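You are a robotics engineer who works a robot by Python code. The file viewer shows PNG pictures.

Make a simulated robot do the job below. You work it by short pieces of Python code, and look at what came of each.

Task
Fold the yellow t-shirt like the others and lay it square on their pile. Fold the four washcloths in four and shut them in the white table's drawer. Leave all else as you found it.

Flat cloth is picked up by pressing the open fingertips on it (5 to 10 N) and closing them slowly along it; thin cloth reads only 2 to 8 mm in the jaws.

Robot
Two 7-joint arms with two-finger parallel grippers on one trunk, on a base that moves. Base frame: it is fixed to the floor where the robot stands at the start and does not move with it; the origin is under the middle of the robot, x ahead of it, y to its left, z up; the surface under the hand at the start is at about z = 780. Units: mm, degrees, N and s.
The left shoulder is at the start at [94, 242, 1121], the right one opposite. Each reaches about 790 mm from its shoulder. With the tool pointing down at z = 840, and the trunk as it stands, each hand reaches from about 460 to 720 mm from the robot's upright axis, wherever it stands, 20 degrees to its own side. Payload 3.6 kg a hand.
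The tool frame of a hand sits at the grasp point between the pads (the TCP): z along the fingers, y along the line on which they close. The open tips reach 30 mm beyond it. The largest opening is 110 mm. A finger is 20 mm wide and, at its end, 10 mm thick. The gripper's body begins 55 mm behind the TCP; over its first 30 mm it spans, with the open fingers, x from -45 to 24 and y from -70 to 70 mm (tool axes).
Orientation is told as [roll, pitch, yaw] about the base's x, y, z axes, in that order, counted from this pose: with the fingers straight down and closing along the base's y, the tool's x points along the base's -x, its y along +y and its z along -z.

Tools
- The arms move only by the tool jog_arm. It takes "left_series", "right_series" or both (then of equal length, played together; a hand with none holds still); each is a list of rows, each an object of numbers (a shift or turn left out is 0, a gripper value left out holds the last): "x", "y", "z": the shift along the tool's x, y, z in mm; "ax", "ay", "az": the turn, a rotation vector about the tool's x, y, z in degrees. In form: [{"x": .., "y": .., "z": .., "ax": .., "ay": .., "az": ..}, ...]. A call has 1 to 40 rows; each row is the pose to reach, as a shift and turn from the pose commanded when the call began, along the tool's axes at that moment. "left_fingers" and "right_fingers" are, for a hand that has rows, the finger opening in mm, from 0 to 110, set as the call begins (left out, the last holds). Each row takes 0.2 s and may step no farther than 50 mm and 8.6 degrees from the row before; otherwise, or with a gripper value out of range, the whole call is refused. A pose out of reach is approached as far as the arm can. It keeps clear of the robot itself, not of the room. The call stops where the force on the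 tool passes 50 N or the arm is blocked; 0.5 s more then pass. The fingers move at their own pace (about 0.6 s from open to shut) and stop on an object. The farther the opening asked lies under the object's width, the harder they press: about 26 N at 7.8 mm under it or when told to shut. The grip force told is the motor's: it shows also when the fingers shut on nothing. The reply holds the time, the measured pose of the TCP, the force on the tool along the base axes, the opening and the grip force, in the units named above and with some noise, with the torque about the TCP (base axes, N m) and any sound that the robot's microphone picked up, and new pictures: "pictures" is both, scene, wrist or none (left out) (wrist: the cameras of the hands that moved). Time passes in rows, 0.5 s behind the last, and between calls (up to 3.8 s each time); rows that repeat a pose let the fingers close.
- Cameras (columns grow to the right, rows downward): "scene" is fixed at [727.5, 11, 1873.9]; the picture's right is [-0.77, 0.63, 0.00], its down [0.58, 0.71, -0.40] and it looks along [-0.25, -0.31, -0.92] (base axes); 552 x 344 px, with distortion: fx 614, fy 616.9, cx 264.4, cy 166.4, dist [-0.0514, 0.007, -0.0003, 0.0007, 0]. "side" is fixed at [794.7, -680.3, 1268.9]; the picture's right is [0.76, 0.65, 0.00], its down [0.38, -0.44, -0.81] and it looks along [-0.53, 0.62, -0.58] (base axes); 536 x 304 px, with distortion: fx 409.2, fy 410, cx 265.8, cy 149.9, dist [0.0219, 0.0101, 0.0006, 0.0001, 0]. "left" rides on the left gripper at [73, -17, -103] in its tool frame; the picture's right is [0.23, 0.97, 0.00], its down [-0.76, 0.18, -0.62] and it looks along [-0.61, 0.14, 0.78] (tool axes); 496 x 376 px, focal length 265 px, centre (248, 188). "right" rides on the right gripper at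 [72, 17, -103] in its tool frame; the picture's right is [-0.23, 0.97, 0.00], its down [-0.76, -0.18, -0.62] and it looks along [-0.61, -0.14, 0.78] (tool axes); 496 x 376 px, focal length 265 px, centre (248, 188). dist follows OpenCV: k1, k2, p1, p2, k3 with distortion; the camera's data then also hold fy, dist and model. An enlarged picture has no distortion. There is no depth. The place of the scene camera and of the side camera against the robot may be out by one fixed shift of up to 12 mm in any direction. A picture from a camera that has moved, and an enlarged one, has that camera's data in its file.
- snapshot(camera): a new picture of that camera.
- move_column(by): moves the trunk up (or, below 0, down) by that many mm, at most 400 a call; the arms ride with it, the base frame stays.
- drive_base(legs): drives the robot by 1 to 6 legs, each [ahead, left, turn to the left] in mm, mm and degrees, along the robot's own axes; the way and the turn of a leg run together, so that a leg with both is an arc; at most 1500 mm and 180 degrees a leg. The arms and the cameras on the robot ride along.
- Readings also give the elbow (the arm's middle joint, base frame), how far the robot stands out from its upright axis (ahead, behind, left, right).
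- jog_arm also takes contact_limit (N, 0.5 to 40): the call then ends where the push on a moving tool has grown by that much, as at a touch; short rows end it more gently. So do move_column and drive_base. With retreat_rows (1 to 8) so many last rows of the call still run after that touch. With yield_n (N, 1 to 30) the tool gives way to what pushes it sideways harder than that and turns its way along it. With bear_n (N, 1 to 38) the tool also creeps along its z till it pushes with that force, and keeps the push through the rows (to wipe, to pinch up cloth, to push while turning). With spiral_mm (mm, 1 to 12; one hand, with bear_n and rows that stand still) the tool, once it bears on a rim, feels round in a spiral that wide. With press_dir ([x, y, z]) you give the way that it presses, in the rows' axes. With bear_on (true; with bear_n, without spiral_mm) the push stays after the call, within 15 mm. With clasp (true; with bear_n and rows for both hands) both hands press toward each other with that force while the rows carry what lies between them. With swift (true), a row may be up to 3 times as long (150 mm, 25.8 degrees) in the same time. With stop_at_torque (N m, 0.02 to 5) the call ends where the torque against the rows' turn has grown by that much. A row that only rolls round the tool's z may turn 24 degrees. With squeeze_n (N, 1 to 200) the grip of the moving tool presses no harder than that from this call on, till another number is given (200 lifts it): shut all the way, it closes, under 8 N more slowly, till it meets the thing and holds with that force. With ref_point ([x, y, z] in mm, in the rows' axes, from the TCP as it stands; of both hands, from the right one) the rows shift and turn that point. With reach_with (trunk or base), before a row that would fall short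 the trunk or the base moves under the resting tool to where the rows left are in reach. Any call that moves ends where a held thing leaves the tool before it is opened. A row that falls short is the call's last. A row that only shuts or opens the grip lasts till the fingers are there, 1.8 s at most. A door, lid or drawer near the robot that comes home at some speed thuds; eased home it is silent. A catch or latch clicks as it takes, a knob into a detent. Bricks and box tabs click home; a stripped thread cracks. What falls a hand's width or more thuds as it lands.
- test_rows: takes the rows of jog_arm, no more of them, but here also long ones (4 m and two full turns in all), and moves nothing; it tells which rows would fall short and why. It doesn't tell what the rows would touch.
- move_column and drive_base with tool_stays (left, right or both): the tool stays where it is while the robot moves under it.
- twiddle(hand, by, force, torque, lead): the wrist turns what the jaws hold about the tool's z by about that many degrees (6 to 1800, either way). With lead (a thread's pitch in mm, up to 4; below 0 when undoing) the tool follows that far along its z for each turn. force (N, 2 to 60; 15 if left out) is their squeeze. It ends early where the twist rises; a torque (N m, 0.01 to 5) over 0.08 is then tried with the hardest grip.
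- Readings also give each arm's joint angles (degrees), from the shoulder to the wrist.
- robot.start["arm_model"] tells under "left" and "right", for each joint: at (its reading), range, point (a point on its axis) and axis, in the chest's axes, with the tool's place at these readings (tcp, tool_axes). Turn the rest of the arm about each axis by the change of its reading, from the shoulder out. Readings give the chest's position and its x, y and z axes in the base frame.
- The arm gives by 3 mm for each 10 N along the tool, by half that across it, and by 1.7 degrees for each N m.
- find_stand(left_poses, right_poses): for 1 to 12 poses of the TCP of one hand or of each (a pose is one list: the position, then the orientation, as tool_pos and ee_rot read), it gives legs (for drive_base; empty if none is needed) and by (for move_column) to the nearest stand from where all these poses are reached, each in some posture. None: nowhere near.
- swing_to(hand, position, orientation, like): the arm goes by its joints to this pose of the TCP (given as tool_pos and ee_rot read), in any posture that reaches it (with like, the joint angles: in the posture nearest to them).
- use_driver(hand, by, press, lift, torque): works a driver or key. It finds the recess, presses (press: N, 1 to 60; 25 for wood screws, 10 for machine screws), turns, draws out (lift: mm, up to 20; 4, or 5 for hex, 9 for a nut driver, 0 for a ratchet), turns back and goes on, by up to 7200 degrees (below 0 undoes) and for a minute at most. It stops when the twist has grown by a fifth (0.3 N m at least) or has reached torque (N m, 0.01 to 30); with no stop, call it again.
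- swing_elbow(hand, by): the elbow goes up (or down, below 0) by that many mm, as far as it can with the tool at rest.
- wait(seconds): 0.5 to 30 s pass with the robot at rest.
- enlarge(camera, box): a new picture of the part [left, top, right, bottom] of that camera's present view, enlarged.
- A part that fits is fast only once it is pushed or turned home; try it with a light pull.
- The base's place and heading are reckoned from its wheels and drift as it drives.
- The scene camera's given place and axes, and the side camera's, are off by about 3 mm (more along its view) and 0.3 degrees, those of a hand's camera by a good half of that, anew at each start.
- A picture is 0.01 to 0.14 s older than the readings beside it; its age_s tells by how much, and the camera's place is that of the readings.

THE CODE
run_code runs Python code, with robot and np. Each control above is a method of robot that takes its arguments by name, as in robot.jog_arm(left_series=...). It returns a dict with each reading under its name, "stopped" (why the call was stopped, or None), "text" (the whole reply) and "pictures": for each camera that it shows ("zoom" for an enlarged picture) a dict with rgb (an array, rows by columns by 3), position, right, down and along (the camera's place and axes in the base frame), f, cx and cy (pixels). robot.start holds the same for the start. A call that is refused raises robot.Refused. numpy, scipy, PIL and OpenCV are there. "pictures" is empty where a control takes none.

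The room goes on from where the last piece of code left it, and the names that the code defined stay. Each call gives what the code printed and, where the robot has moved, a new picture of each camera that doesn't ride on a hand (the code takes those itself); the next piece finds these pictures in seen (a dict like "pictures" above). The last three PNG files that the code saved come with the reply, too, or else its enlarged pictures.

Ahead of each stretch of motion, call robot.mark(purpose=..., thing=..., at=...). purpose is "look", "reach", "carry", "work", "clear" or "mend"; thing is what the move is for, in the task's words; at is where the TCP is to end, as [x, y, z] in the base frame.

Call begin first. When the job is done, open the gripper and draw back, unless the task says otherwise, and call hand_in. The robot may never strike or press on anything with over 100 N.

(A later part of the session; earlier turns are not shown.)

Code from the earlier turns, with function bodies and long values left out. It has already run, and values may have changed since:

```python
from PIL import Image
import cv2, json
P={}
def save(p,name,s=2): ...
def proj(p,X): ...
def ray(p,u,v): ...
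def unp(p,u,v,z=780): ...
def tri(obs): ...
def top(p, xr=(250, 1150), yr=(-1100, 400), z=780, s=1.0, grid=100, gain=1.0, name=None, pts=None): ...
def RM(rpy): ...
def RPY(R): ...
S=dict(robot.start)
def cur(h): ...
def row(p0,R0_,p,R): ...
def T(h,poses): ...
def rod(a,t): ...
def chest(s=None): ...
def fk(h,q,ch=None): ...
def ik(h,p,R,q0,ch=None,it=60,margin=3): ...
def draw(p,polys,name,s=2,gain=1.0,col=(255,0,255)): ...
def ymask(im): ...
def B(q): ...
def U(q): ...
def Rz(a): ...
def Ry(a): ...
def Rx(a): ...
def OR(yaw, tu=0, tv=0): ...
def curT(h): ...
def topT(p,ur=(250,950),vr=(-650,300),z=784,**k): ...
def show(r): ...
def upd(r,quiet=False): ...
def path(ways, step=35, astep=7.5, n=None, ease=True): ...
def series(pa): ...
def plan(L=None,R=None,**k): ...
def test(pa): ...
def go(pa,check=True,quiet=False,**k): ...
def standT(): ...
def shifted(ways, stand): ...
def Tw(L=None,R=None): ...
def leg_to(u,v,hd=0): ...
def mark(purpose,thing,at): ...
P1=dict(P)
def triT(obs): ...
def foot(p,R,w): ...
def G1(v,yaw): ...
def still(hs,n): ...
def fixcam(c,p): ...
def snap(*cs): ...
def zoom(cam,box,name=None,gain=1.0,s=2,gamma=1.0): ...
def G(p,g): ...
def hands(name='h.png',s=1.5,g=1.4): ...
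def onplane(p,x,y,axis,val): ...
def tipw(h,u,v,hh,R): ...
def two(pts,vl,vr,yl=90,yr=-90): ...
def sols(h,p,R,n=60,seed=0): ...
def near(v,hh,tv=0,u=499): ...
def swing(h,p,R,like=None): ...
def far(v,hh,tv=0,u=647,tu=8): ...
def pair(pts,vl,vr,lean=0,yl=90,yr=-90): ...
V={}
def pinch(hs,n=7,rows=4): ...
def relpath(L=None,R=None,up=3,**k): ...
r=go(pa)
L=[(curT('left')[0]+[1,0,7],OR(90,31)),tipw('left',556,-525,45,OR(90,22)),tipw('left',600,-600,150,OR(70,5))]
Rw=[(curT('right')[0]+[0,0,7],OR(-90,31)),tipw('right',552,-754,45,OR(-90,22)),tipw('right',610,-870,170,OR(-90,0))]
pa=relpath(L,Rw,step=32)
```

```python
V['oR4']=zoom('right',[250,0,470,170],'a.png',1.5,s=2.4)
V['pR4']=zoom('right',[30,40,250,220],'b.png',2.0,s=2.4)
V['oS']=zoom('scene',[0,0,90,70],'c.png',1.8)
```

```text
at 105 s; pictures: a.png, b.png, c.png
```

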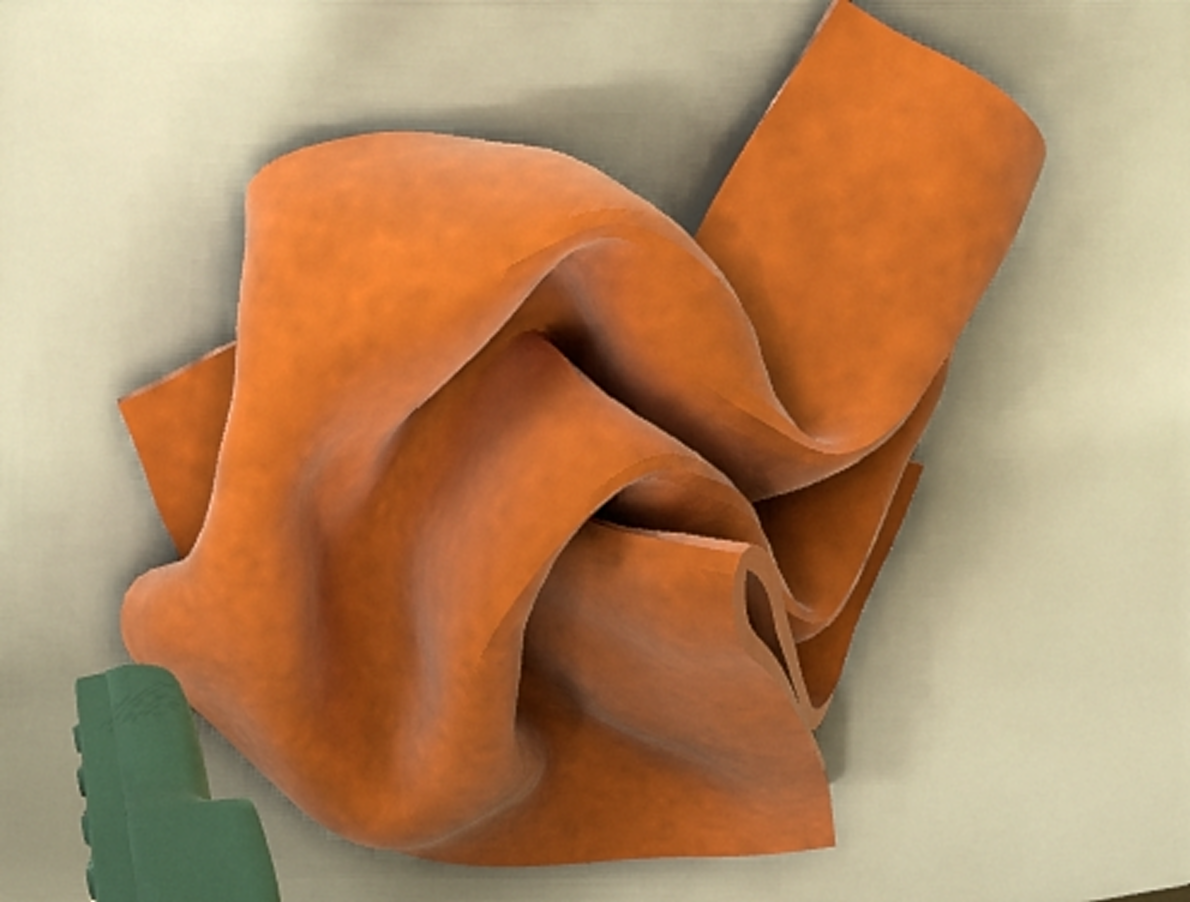

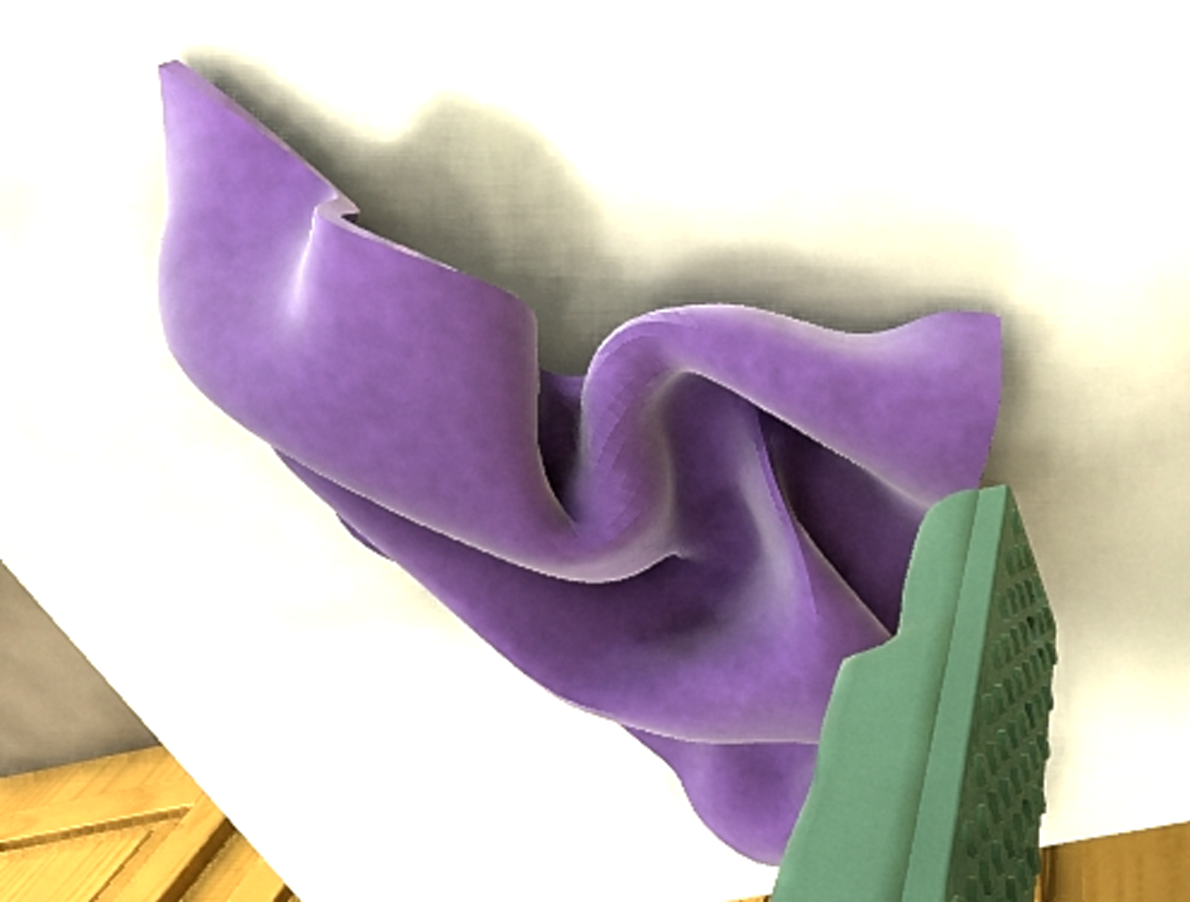

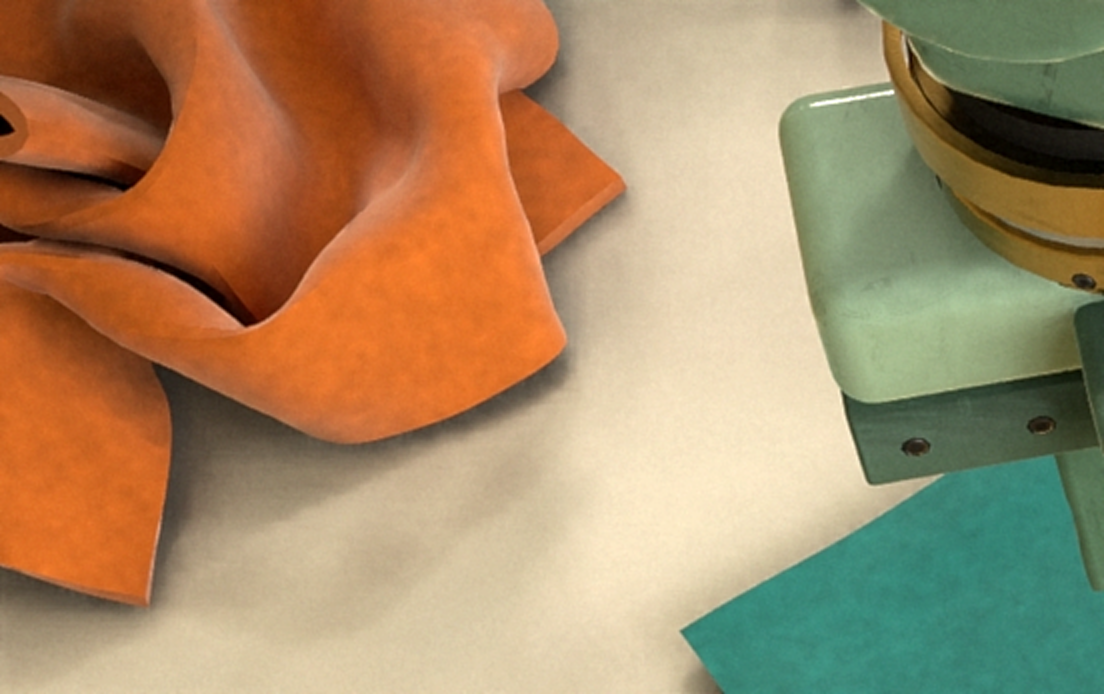

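```python
print(standT());show({k:v for k,v in S.items()})
a,b=V['pR3'],V['pR4']
print('E',triT([(a,25/2,598/2),(b,170/2.4,62/2.4)]))
print('E kink',triT([(a,85/2,570/2),(b,335/2.4,200/2.4)]))
print('F',triT([(a,190/2,152/2),(b,1000/2.4,317/2.4)]))
print('G',U(unp(a,938/2,255/2,778)).round())
a,b,c=V['oL3'],V['oR4'],V['oS']
print('A',triT([(a,893/2,610/2),(b,843/2.4,0),(c,148/2,605/2)]))
print('B',triT([(a,695/2,142/2),(b,119/2.4,402/2.4),(c,626/2,187/2)]))
print('C',triT([(a,157/2,615/2),(b,834/2.4,846/2.4)]))
print('loop',triT([(a,508/2,675/2),(b,748/2.4,545/2.4)]))
print('D',U(unp(b,918/2.4,462/2.4,785)).round(),'turn',U(unp(b,815/2.4,722/2.4,790)).round())
print('A fold',triT([(a,800/2,710/2),(b,1045/2.4,150/2.4)]))
topT(V['pR4'],(370,600),(-1000,-780),z=790,s=4,grid=20,gain=1.9,name='a.png');
```

```text
(array([  96.99239071, -691.32081998,    0.        ]), np.float64(0.6499999999999999))
t 104.6 stopped: None
  left uvz [ 594.6 -600.1  959.7] rpy [-5.1, -1.6, 66.7] F [0.0, -0.1, -0.2] w 20.2 g 0.1 q [132, 20, -123, 103, -91, 74, -60]
  right uvz [ 610.2 -869.9  982.1] rpy [0.1, 0.1, -93.8] F [-0.2, 0.3, -0.1] w 20.5 g 0.0 q [137, 32, -129, 102, -87, 81, -58]
   left joints allow a turn about the tool's z of : [110.0, -230.0]
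   right joints allow a turn about the tool's z of : [230.0, -110.0]
   left_mean force : [-0.46, -0.12, 6.91]
   right_mean force : [-0.42, 1.15, 7.01]
E (array([ 426.7, -809.3,  788.1]), array([3.2, 3.2]))
E kink (array([ 451.9, -838.9,  805.7]), array([1.3, 1.3]))
F (array([ 572.2, -899. ,  790.2]), array([0.5, 0.5]))
G [  496. -1086.   778.]
A (array([ 767.6, -848.1,  777.3]), array([3.3, 3. , 1.8]))
B (array([ 631.2, -885.9,  776.3]), array([3.2, 1.4, 2. ]))
C (array([  783.9, -1023.2,   791.3]), array([2.9, 2.9]))
loop (array([ 740. , -921.5,  829.3]), array([2., 2.]))
D [ 793. -935.  785.] turn [ 777. -991.  790.]
A fold (array([ 808.5, -876.2,  780.5]), array([5.3, 5.3]))
at 105 s; pictures: a.png
```

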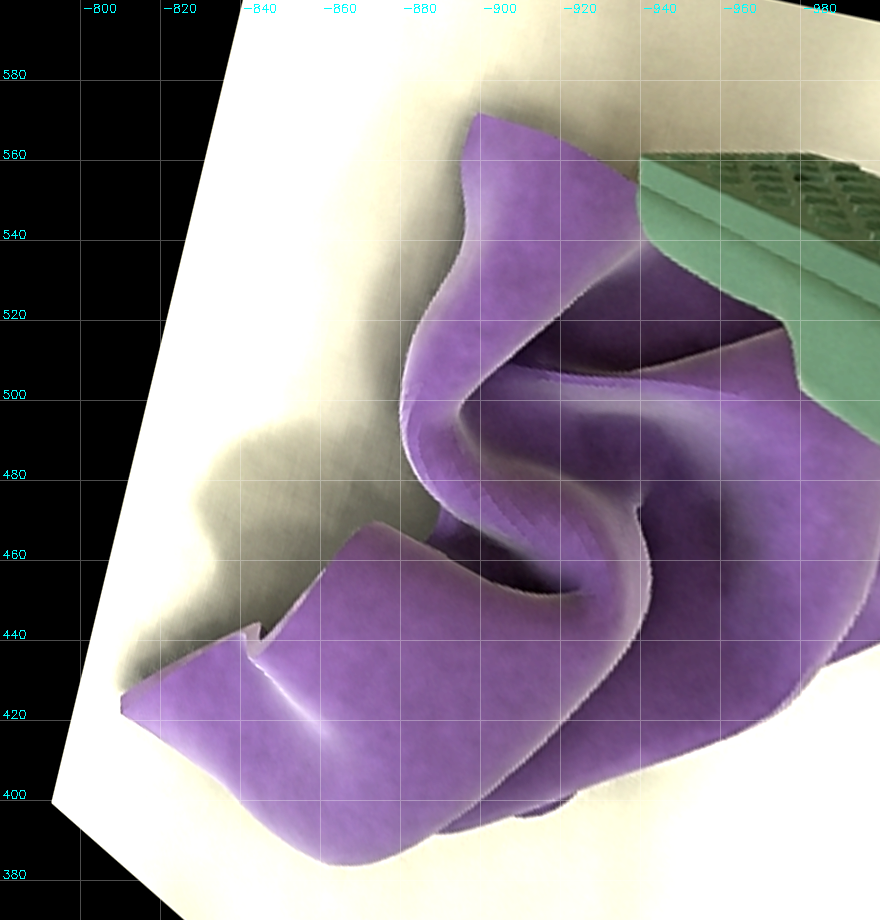

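```python
def big(im,box,s,g): 
    x0,y0,x1,y1=box;return cv2.resize(np.clip(im[y0:y1,x0:x1]*float(g),0,255).astype(np.uint8),None,fx=s,fy=s,interpolation=cv2.INTER_CUBIC)
z1=zoom('right',[40,42,120,102],None);z2=zoom('right',[160,85,240,145],None)
save(np.hstack([G(z1,2.2),G(z2,2.2)]),'a.png',1.5)
Image.fromarray(big(V['L3']['rgb'],(0,0,160,90),6,2.0)).save('b.png')
Image.fromarray(big(P1['right']['rgb'],(0,170,140,280),7,1.8)).save('c.png')
```

```text
at 105 s; pictures: a.png, b.png, c.png
```

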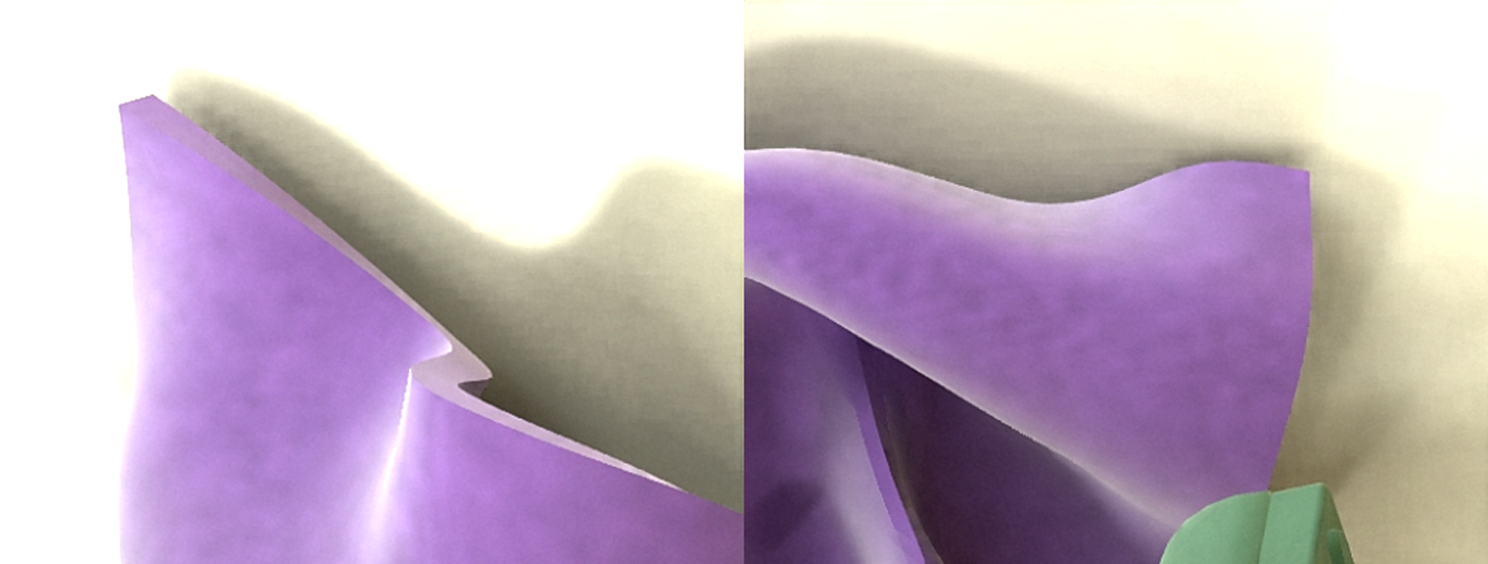

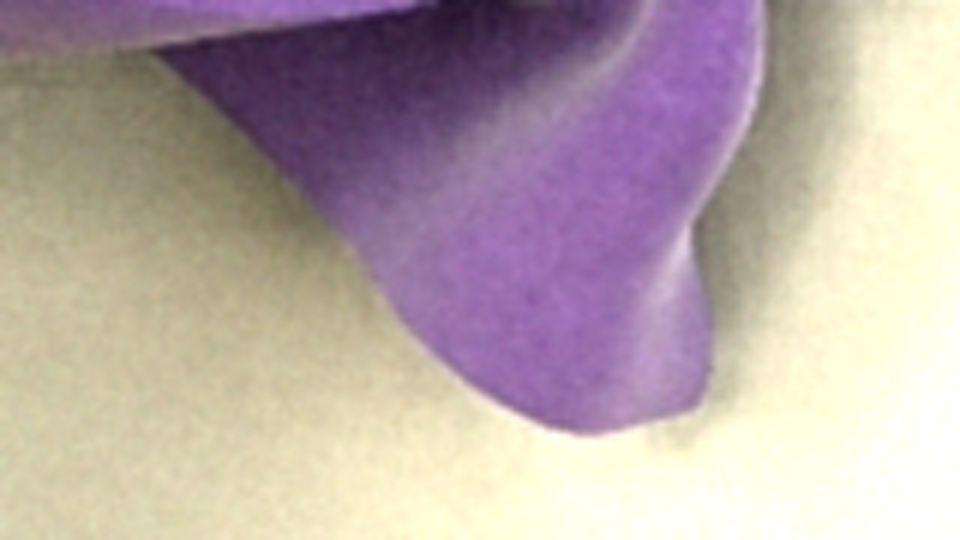

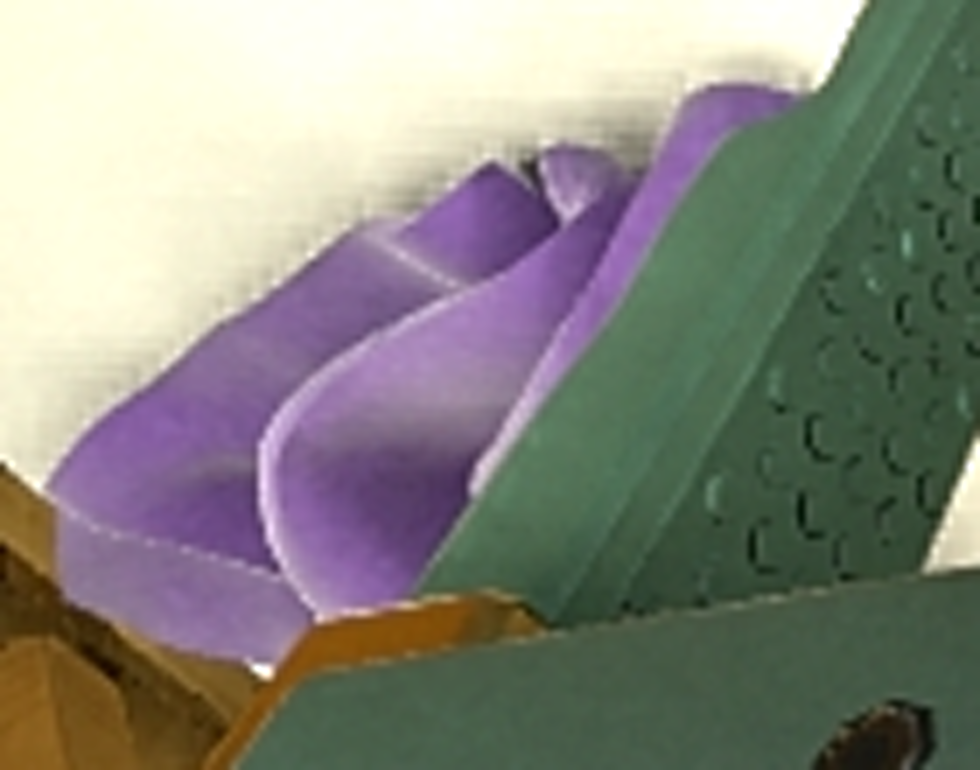

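```python
Rw=[tipw('right',500,-835,130,OR(-135)),tipw('right',425,-818,62,OR(180))]
pa=plan(R=Rw,step=38);print(test(pa))
mark('reach','purple washcloth',Rw[-1][0])
go(pa,right_fingers=45)
snap('right');save(G(P['right'],1.6),'a.png');V['R5']=P['right']
topT(P['right'],(350,520),(-930,-740),z=788,s=5,grid=20,gain=1.6,name='b.png',pts=foot([425,-818,810],OR(180),45));
```

```text
every row is in reach
t 107.5 stopped: None
  left uvz [ 595.2 -600.   960.1] rpy [-5.1, -1.6, 66.7] F [0.4, 0.0, 0.0] w 20.2 g 0.1 q [132, 20, -123, 103, -91, 74, -60]
  right uvz [ 424.1 -818.3  874.4] rpy [0.1, -0.2, 176.6] F [0.1, 0.2, -0.1] w 45.4 g 0.0 q [125, 30, -127, 139, -114, 69, 86]
   right joints allow a turn about the tool's z of : [130.0, -260.0]
at 108 s; pictures: scene, side, a.png, b.png
```

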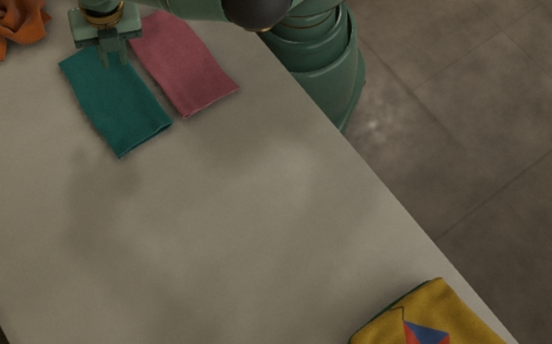

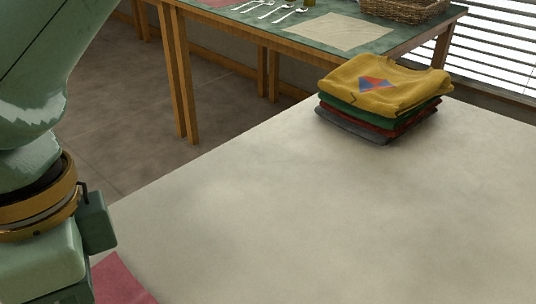

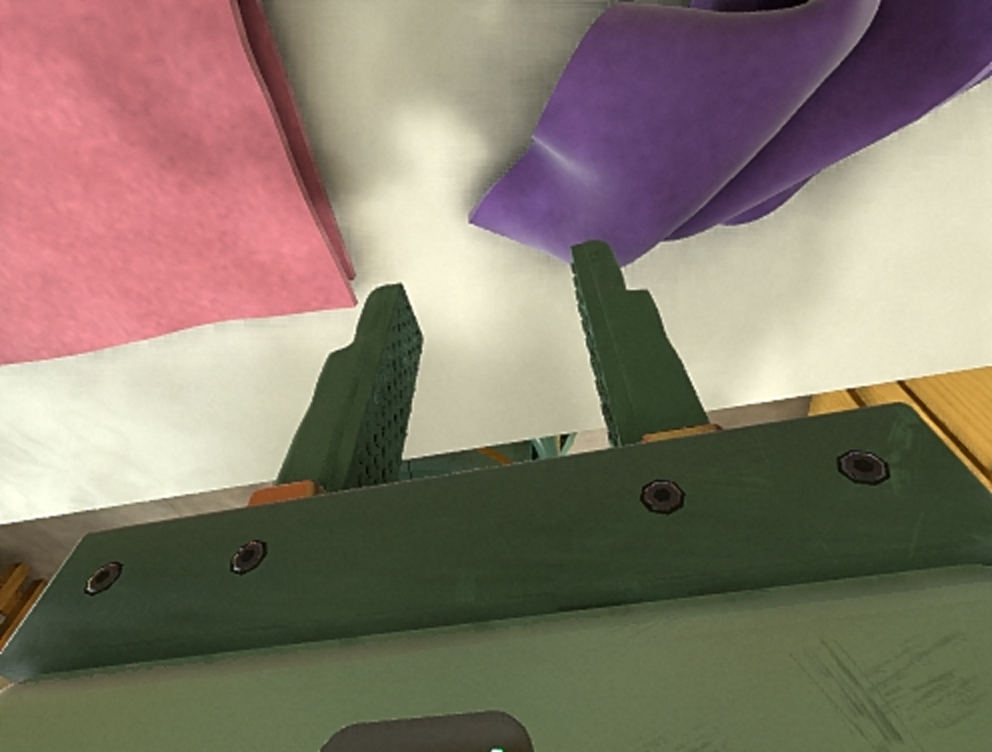

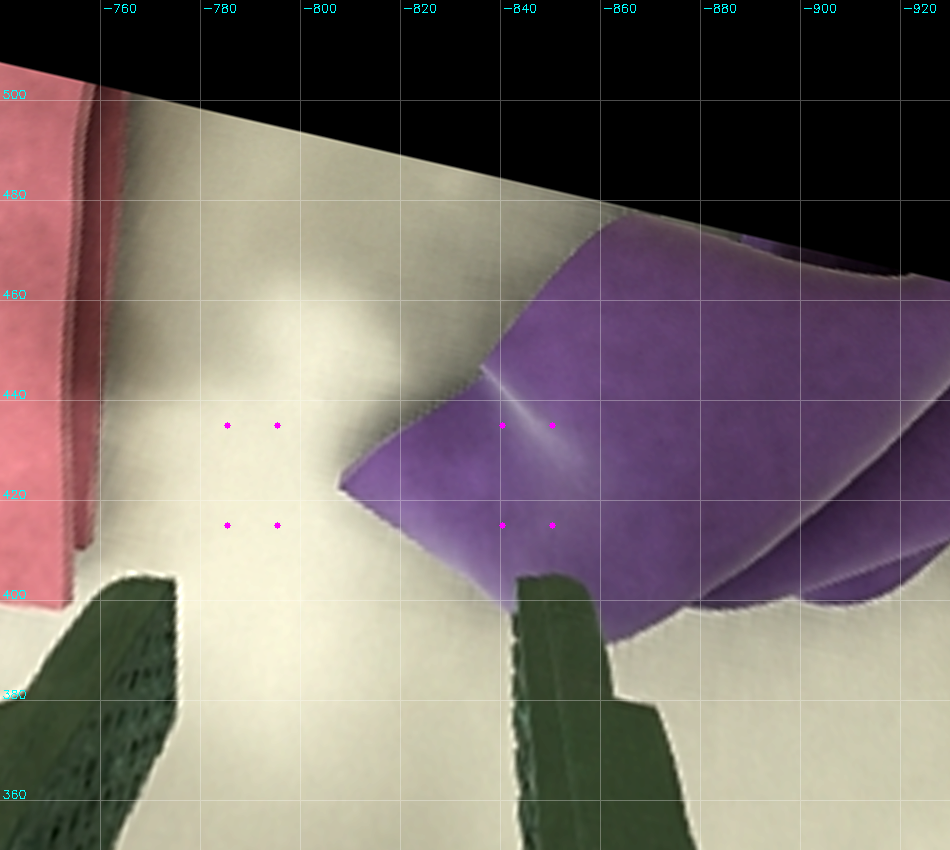

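```python
print(triT([(V['R5'],470/2,221/2),(V['pR4'],163/2.4,66/2.4)]),triT([(V['R5'],533/2,138/2),(V['pR4'],316/2.4,208/2.4)]))
Rw=[tipw('right',423,-817,5,OR(180))]
mark('reach','purple washcloth',Rw[-1][0])
go(plan(R=Rw,step=18),quiet=True)
upd(robot.jog_arm(**still(['right'],4),bear_n=7))
snap('right');save(G(P['right'],1.6),'a.png')
```

```text
(array([ 426.5, -809.9,  796.3]), array([0.4, 0.4])) (array([ 455.3, -836.9,  820.9]), array([0.7, 0.7]))
t 109.9 stopped: None
  left uvz [ 595.1 -599.8  959.9] rpy [-5.1, -1.6, 66.7] F [0.4, -0.2, -0.1] w 20.2 g 0.0 q [132, 20, -123, 103, -91, 74, -60]
  right uvz [ 423.9 -817.4  817.2] rpy [0.4, -0.1, 176.7] F [-0.5, 0.1, 5.6] w 45.4 g 0.0 q [116, 27, -131, 135, -125, 67, 91]
   left_mean force : [0.25, -0.14, -0.03]
   right_mean force : [-0.19, 0.14, 4.62]
   right joints allow a turn about the tool's z of : [120.0, -280.0]
at 110 s; pictures: scene, side, a.png
```

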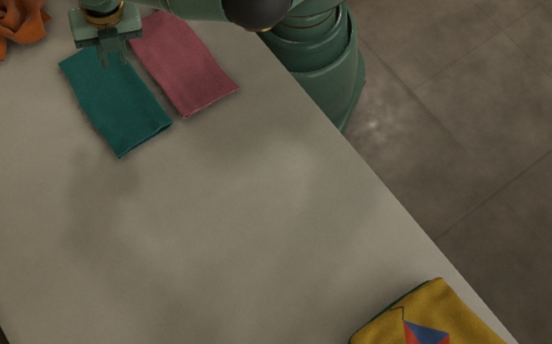

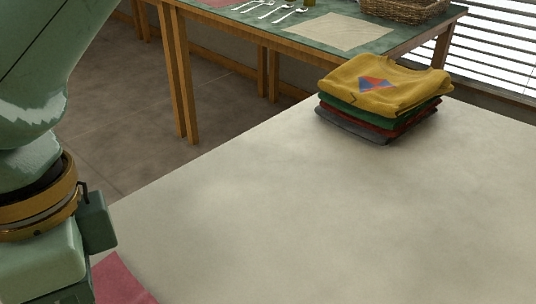

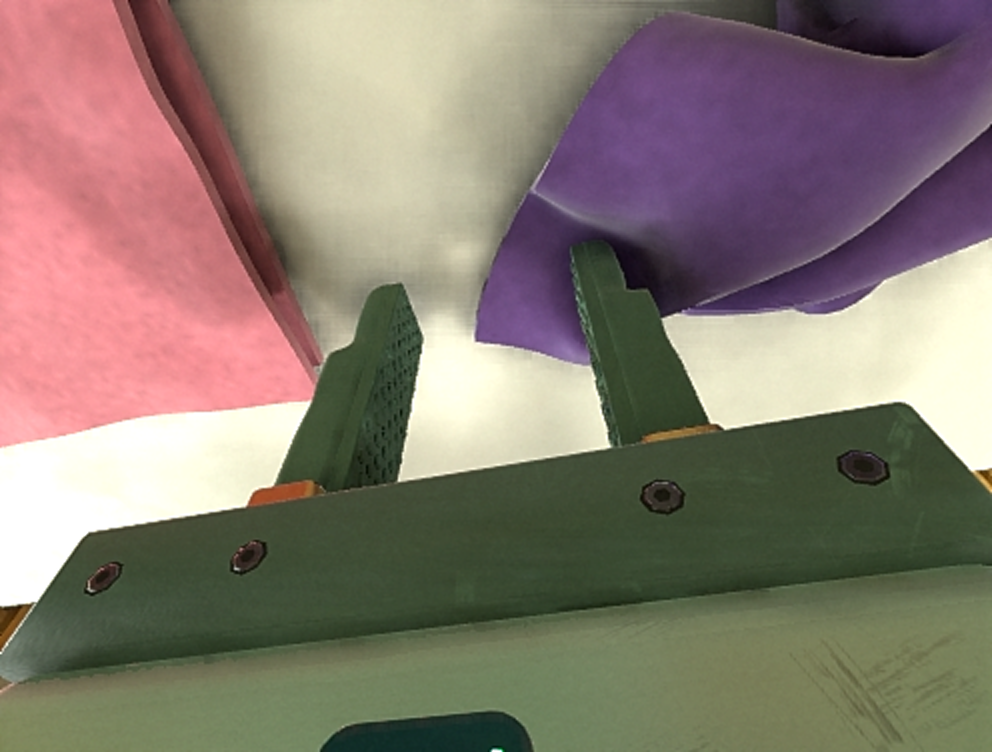

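```python
mark('work','purple washcloth',curT('right')[0])
upd(robot.jog_arm(**still(['right'],5),bear_n=6,right_fingers=0,squeeze_n=20))
snap('right');z=zoom('right',[170,40,370,200],'a.png',1.8)
```

```text
t 112.7 stopped: None
  left uvz [ 595.  -599.9  960. ] rpy [-5.1, -1.6, 66.7] F [0.1, -0.3, 0.3] w 20.2 g 0.0 q [132, 20, -123, 103, -91, 74, -60]
  right uvz [ 423.4 -817.5  812.8] rpy [0.3, 0.2, 176.6] F [-0.7, -0.3, 5.6] w 0.0 g 18.7 q [115, 27, -132, 135, -127, 67, 92]
   left_mean force : [0.19, -0.08, 0.01]
   right_mean force : [-0.57, -0.47, 5.84]
   right joints allow a turn about the tool's z of : [120.0, -280.0]
at 113 s; pictures: scene, side, a.png
```

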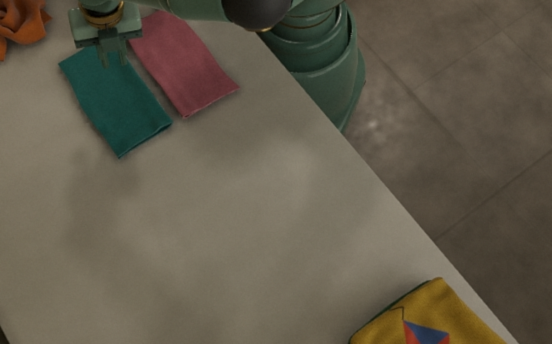

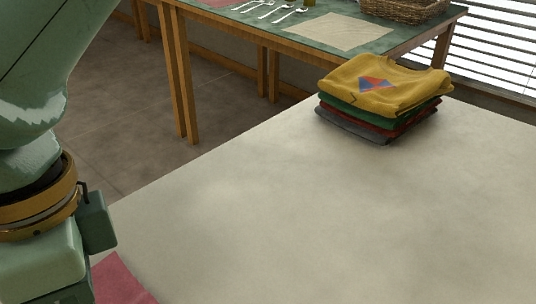

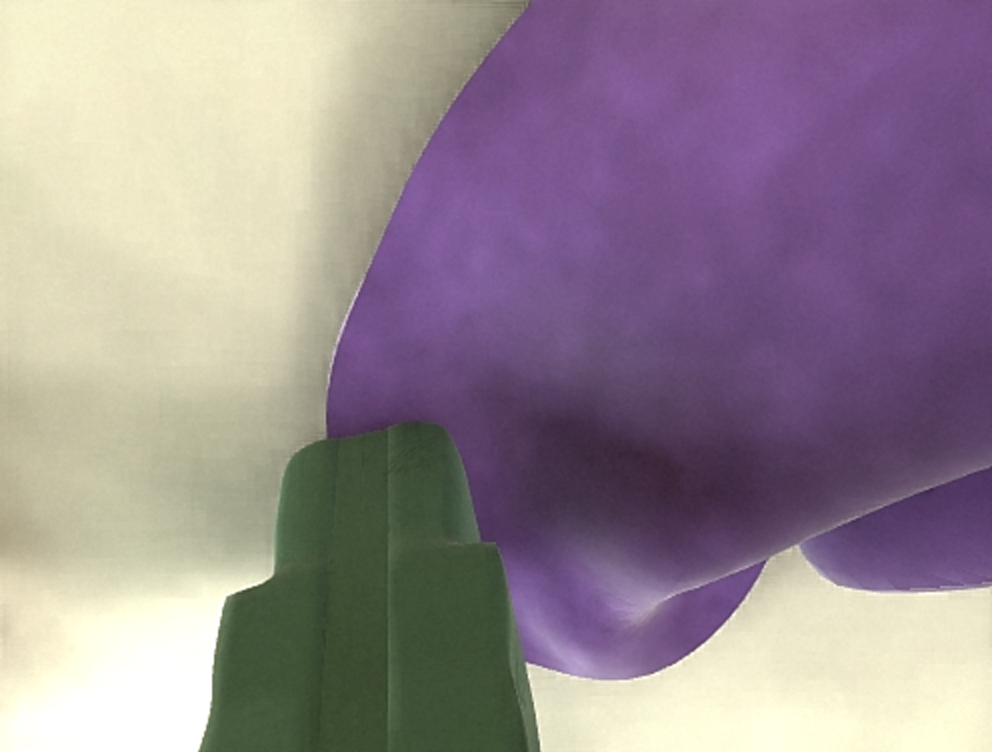

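```python
Rw=[tipw('right',420,-818,42,OR(180))]
mark('mend','purple washcloth',Rw[-1][0])
go(plan(R=Rw,step=20),right_fingers=50,squeeze_n=200)
snap('right');save(G(P['right'],1.6),'a.png');V['R6']=P['right']
topT(P['right'],(350,520),(-930,-740),z=786,s=5,grid=20,gain=1.6,name='b.png');
```

```text
t 113.7 stopped: None
  left uvz [ 595.2 -600.   960.1] rpy [-5.1, -1.6, 66.8] F [0.3, 0.3, 0.0] w 20.2 g 0.1 q [132, 20, -123, 103, -91, 74, -60]
  right uvz [ 420.  -818.2  852.3] rpy [-0.1, -0.3, 176.6] F [0.1, 0.3, -0.1] w 50.0 g 0.0 q [120, 29, -128, 139, -120, 70, 88]
   right joints allow a turn about the tool's z of : [130.0, -270.0]
at 114 s; pictures: scene, side, a.png, b.png
```

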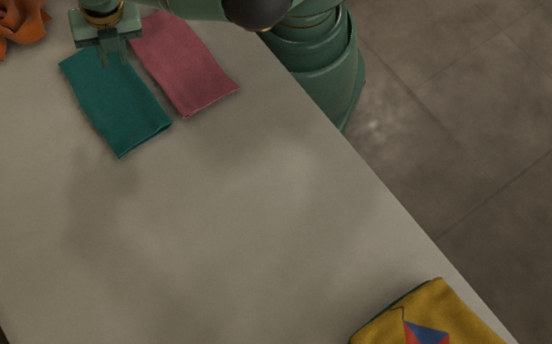

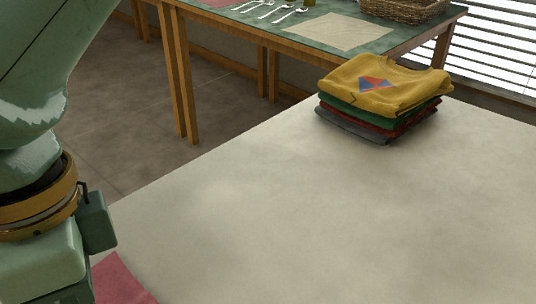

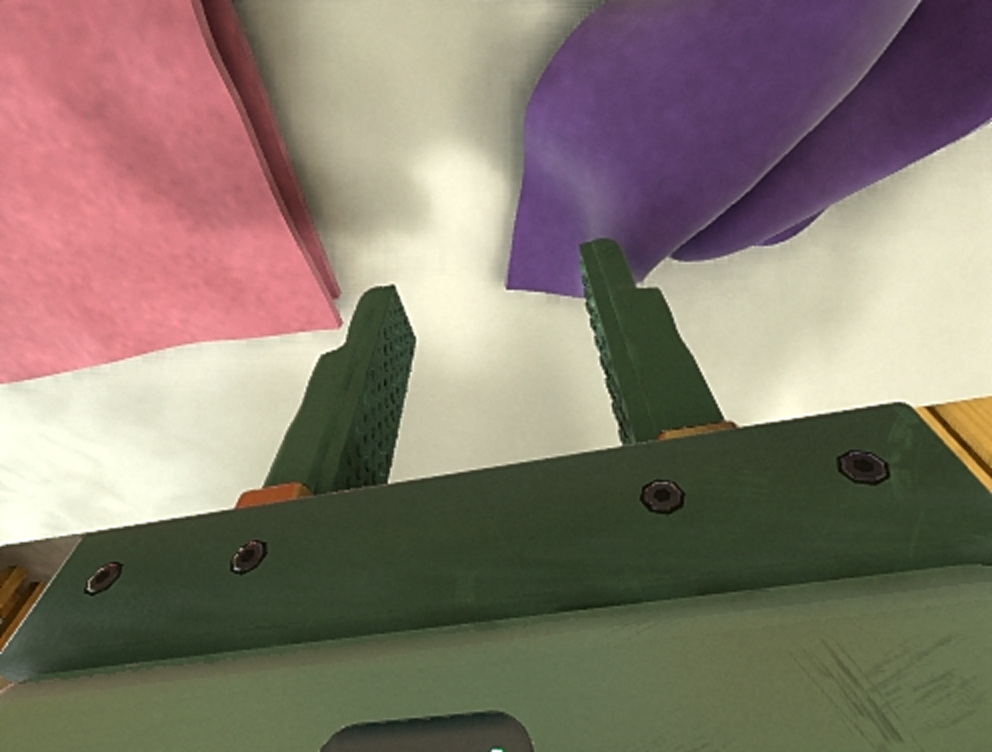

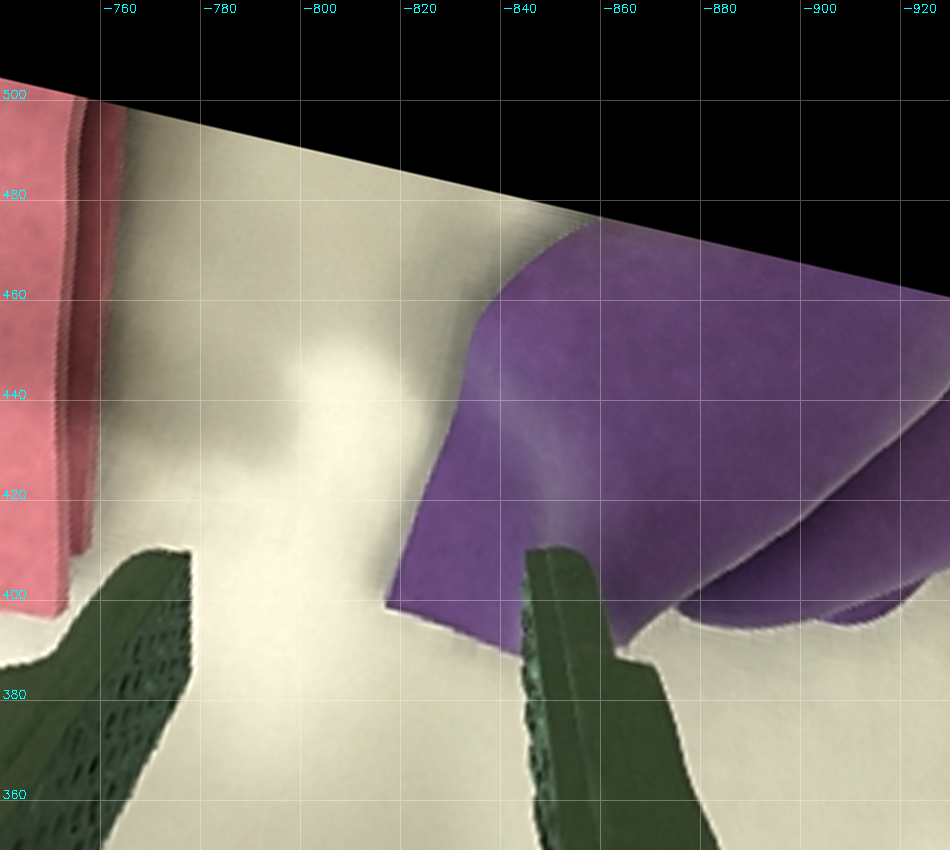

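```python
Rw=[tipw('right',421,-835,25,OR(-128)),tipw('right',422,-838,4,OR(-122))]
mark('mend','purple washcloth',Rw[-1][0])
go(plan(R=Rw,step=14),right_fingers=34,quiet=True)
upd(robot.jog_arm(**still(['right'],4),bear_n=7))
snap('right');z=zoom('right',[150,30,370,200],'a.png',1.8)
```

```text
t 117.0 stopped: None
  left uvz [ 595.1 -599.8  959.9] rpy [-5.1, -1.6, 66.7] F [0.1, 0.0, 0.5] w 20.2 g 0.2 q [132, 20, -123, 103, -91, 74, -60]
  right uvz [ 422.  -837.9  818.4] rpy [0.2, 0.0, -125.6] F [0.4, 0.5, 6.7] w 33.8 g 0.4 q [115, 32, -132, 138, -128, 69, 30]
   left_mean force : [0.08, -0.06, 0.27]
   right_mean force : [0.05, 0.36, 6.49]
   right joints allow a turn about the tool's z of : [180.0, -210.0]
at 117 s; pictures: scene, side, a.png
```

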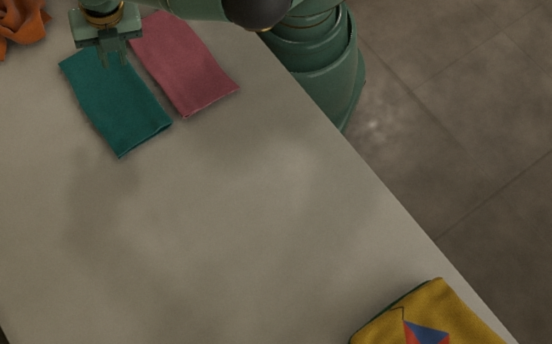

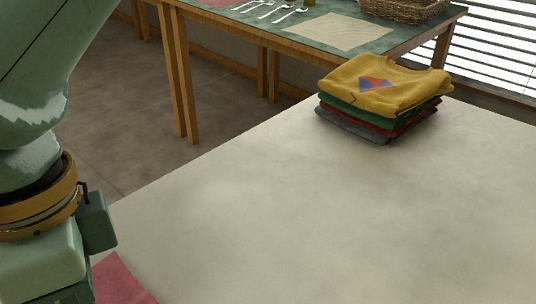

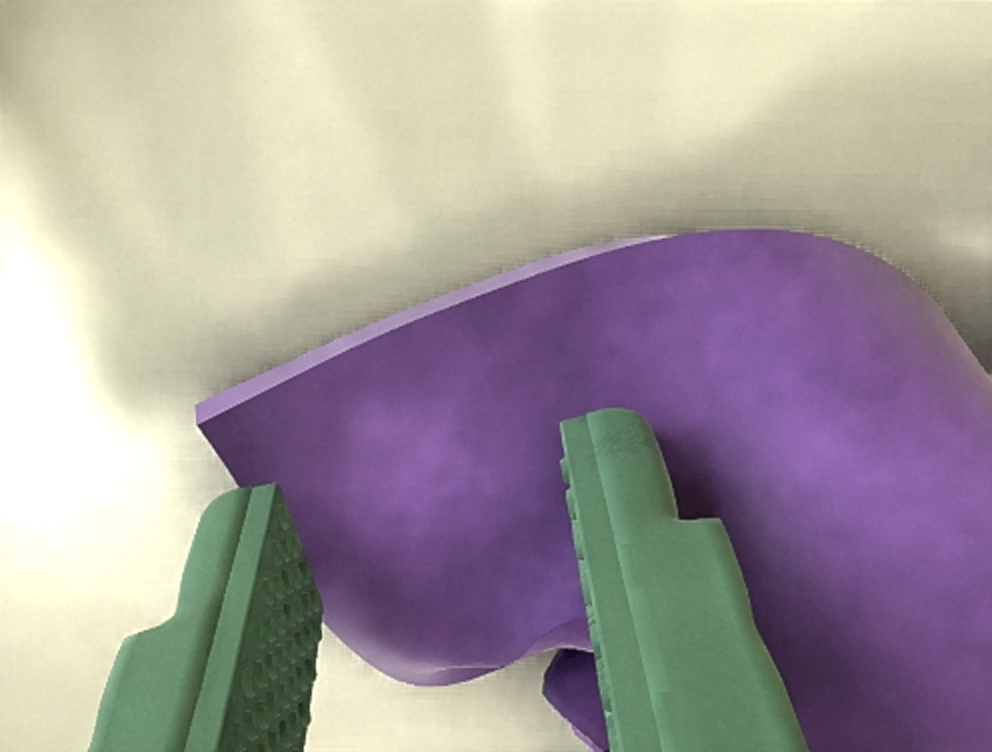

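```python
topT(P['right'],(360,500),(-890,-770),z=786,s=6,grid=20,gain=1.6,name='b.png',pts=foot(curT('right')[0],curT('right')[1],34));
for q in [(197,422),(450,305),(670,240),(325,625),(545,690)]:print(q,U(unp(z,q[0]/2,q[1]/2,788)).round(1))
```

```text
(197, 422) [ 409.  -808.5  788. ]
(450, 305) [ 441.1 -820.4  788. ]
(670, 240) [ 463.5 -832.7  788. ]
(325, 625) [ 397.2 -839.7  788. ]
(545, 690) [ 410.9 -870.   788. ]
at 117 s; pictures: b.png
```

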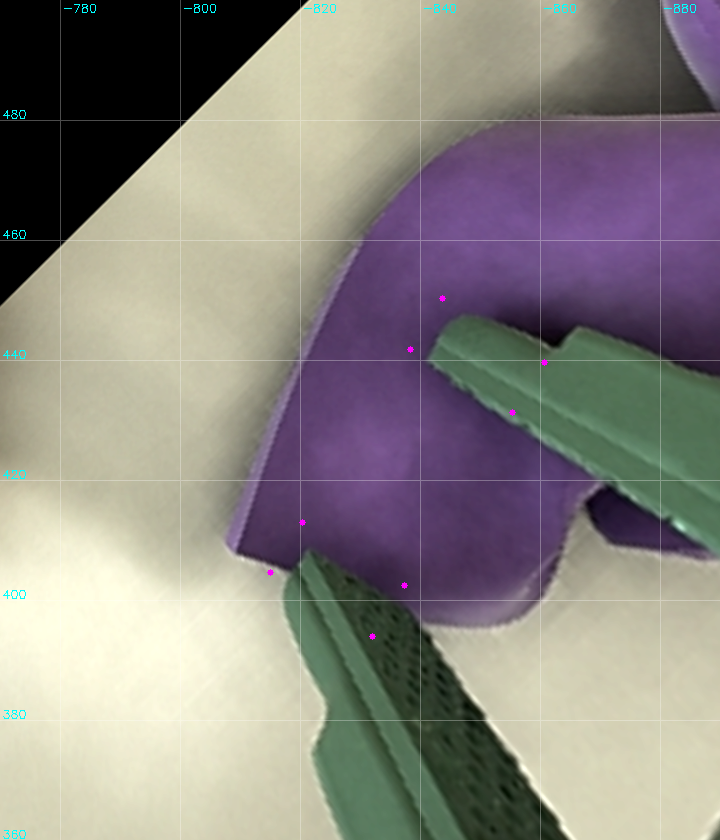

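```python
Rw=[tipw('right',424,-836,13,OR(-120)),tipw('right',429,-831,11,OR(-113)),tipw('right',429,-831,3,OR(-112))]
mark('mend','purple washcloth',Rw[-1][0])
go(plan(R=Rw,step=8),right_fingers=31,quiet=True)
upd(robot.jog_arm(**still(['right'],4),bear_n=7))
snap('right');z=zoom('right',[150,30,370,200],'a.png',1.8)
```

```text
t 119.0 stopped: None
  left uvz [ 595.1 -599.9  960. ] rpy [-5.1, -1.6, 66.7] F [0.2, -0.1, 0.1] w 20.2 g 0.1 q [132, 20, -123, 103, -91, 74, -60]
  right uvz [ 429.1 -830.8  813.9] rpy [0.2, 0.1, -115.6] F [-0.3, -0.2, 5.5] w 29.9 g 0.1 q [114, 31, -130, 135, -128, 70, 19]
   left_mean force : [0.11, -0.05, 0.07]
   right_mean force : [-0.16, 0.1, 4.97]
   right joints allow a turn about the tool's z of : [190.0, -200.0]
at 119 s; pictures: scene, side, a.png
```

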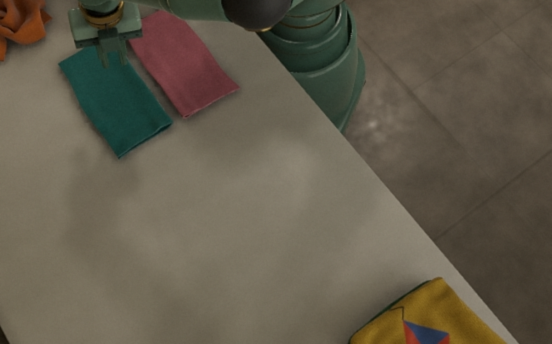

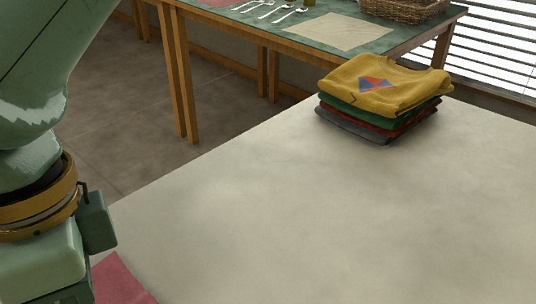

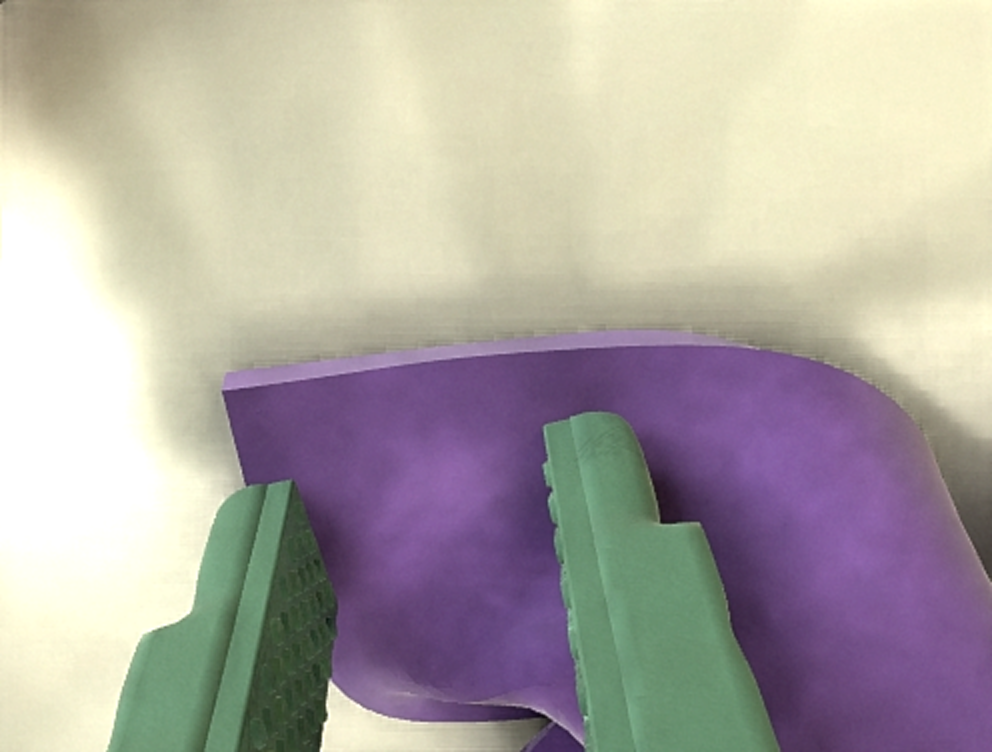

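```python
mark('work','purple washcloth',curT('right')[0])
upd(robot.jog_arm(**still(['right'],5),bear_n=7,right_fingers=0,squeeze_n=20))
snap('right');z=zoom('right',[150,30,370,200],'a.png',1.8)
```

```text
t 121.2 stopped: None
  left uvz [ 595.  -599.7  960.1] rpy [-5.2, -1.6, 66.7] F [0.0, 0.3, 0.1] w 20.2 g 0.0 q [132, 20, -123, 103, -91, 74, -60]
  right uvz [ 429.2 -831.1  813.6] rpy [0.1, 0.3, -115.7] F [0.3, 0.7, 7.3] w 4.3 g 21.9 q [114, 32, -130, 136, -128, 69, 19]
   left_mean force : [0.11, -0.03, 0.08]
   right_mean force : [0.33, 0.28, 7.37]
   right joints allow a turn about the tool's z of : [190.0, -200.0]
at 121 s; pictures: scene, side, a.png
```

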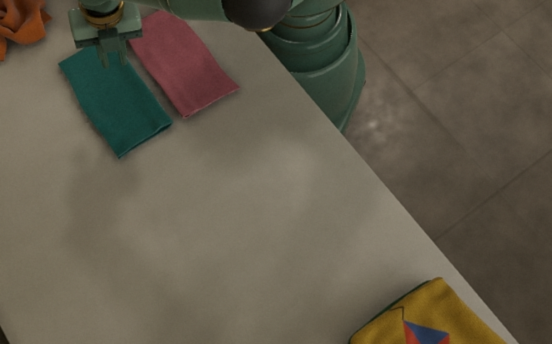

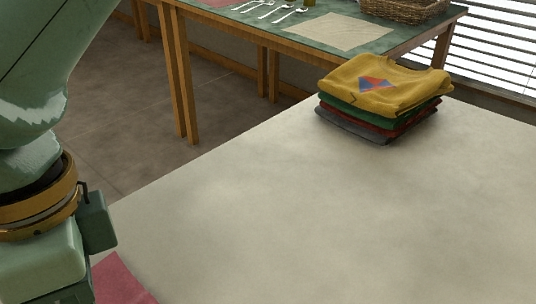

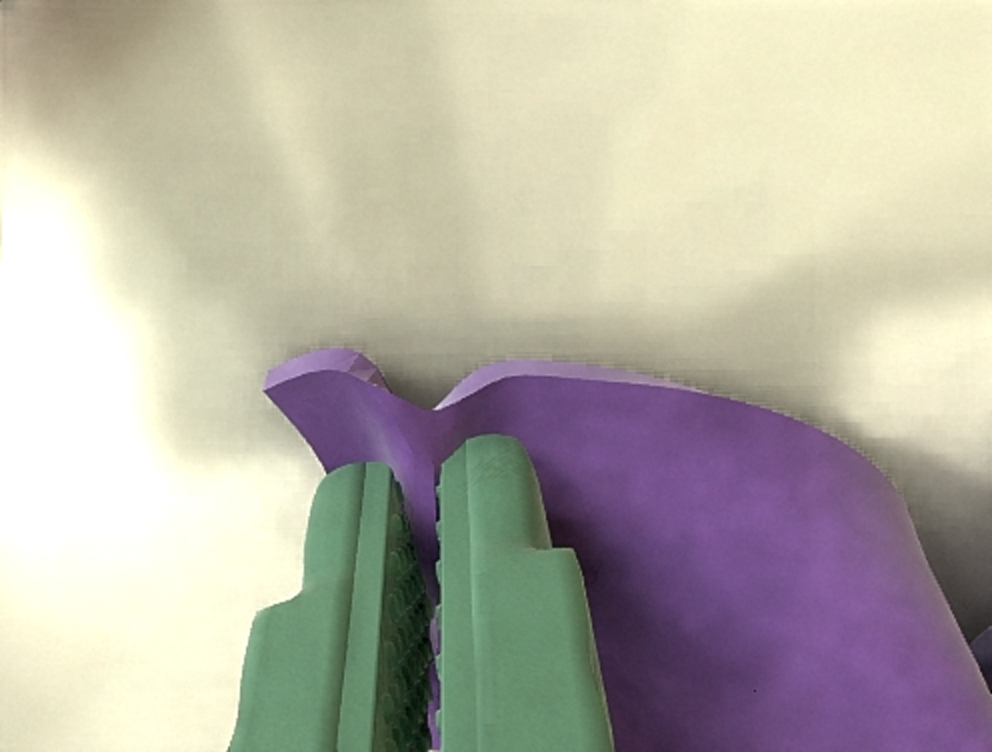

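```python
Rw=[tipw('right',440,-845,90,OR(-108)),tipw('right',490,-870,290,OR(-98,5,10)),tipw('right',590,-810,405,OR(-90,5,22))]
L=[([590,-580,965],OR(75,4,-14)),([580,-540,985],OR(85,2,-45)),([575,-520,1000],OR(90,0,-75))]
pa=plan(L=L,R=Rw,step=24,astep=6);print(len(pa['left']),test(pa))
mark('carry','purple washcloth',Rw[-1][0])
go(pa,squeeze_n=200,left_fingers=50,right_fingers=0)
snap('left','right','scene','side');hands('a.png',g=1.7)
```

```text
21 every row is in reach
t 126.0 stopped: None
  left uvz [ 575.6 -519.8  999.8] rpy [-0.6, 74.8, 85.7] F [0.1, 0.3, -0.1] w 50.4 g 0.1 q [95, 65, -94, 105, -33, 57, -105]
  right uvz [ 588.9 -821.5 1212.4] rpy [4.8, 22.1, -93.7] F [0.2, 0.1, -0.6] w 4.3 g 21.9 q [146, 38, -103, 90, -78, 101, -66]
   left joints allow a turn about the tool's z of : [80.0, -310.0]
   right joints allow a turn about the tool's z of : [250.0, -100.0]
at 126 s; pictures: scene, side, a.png
```

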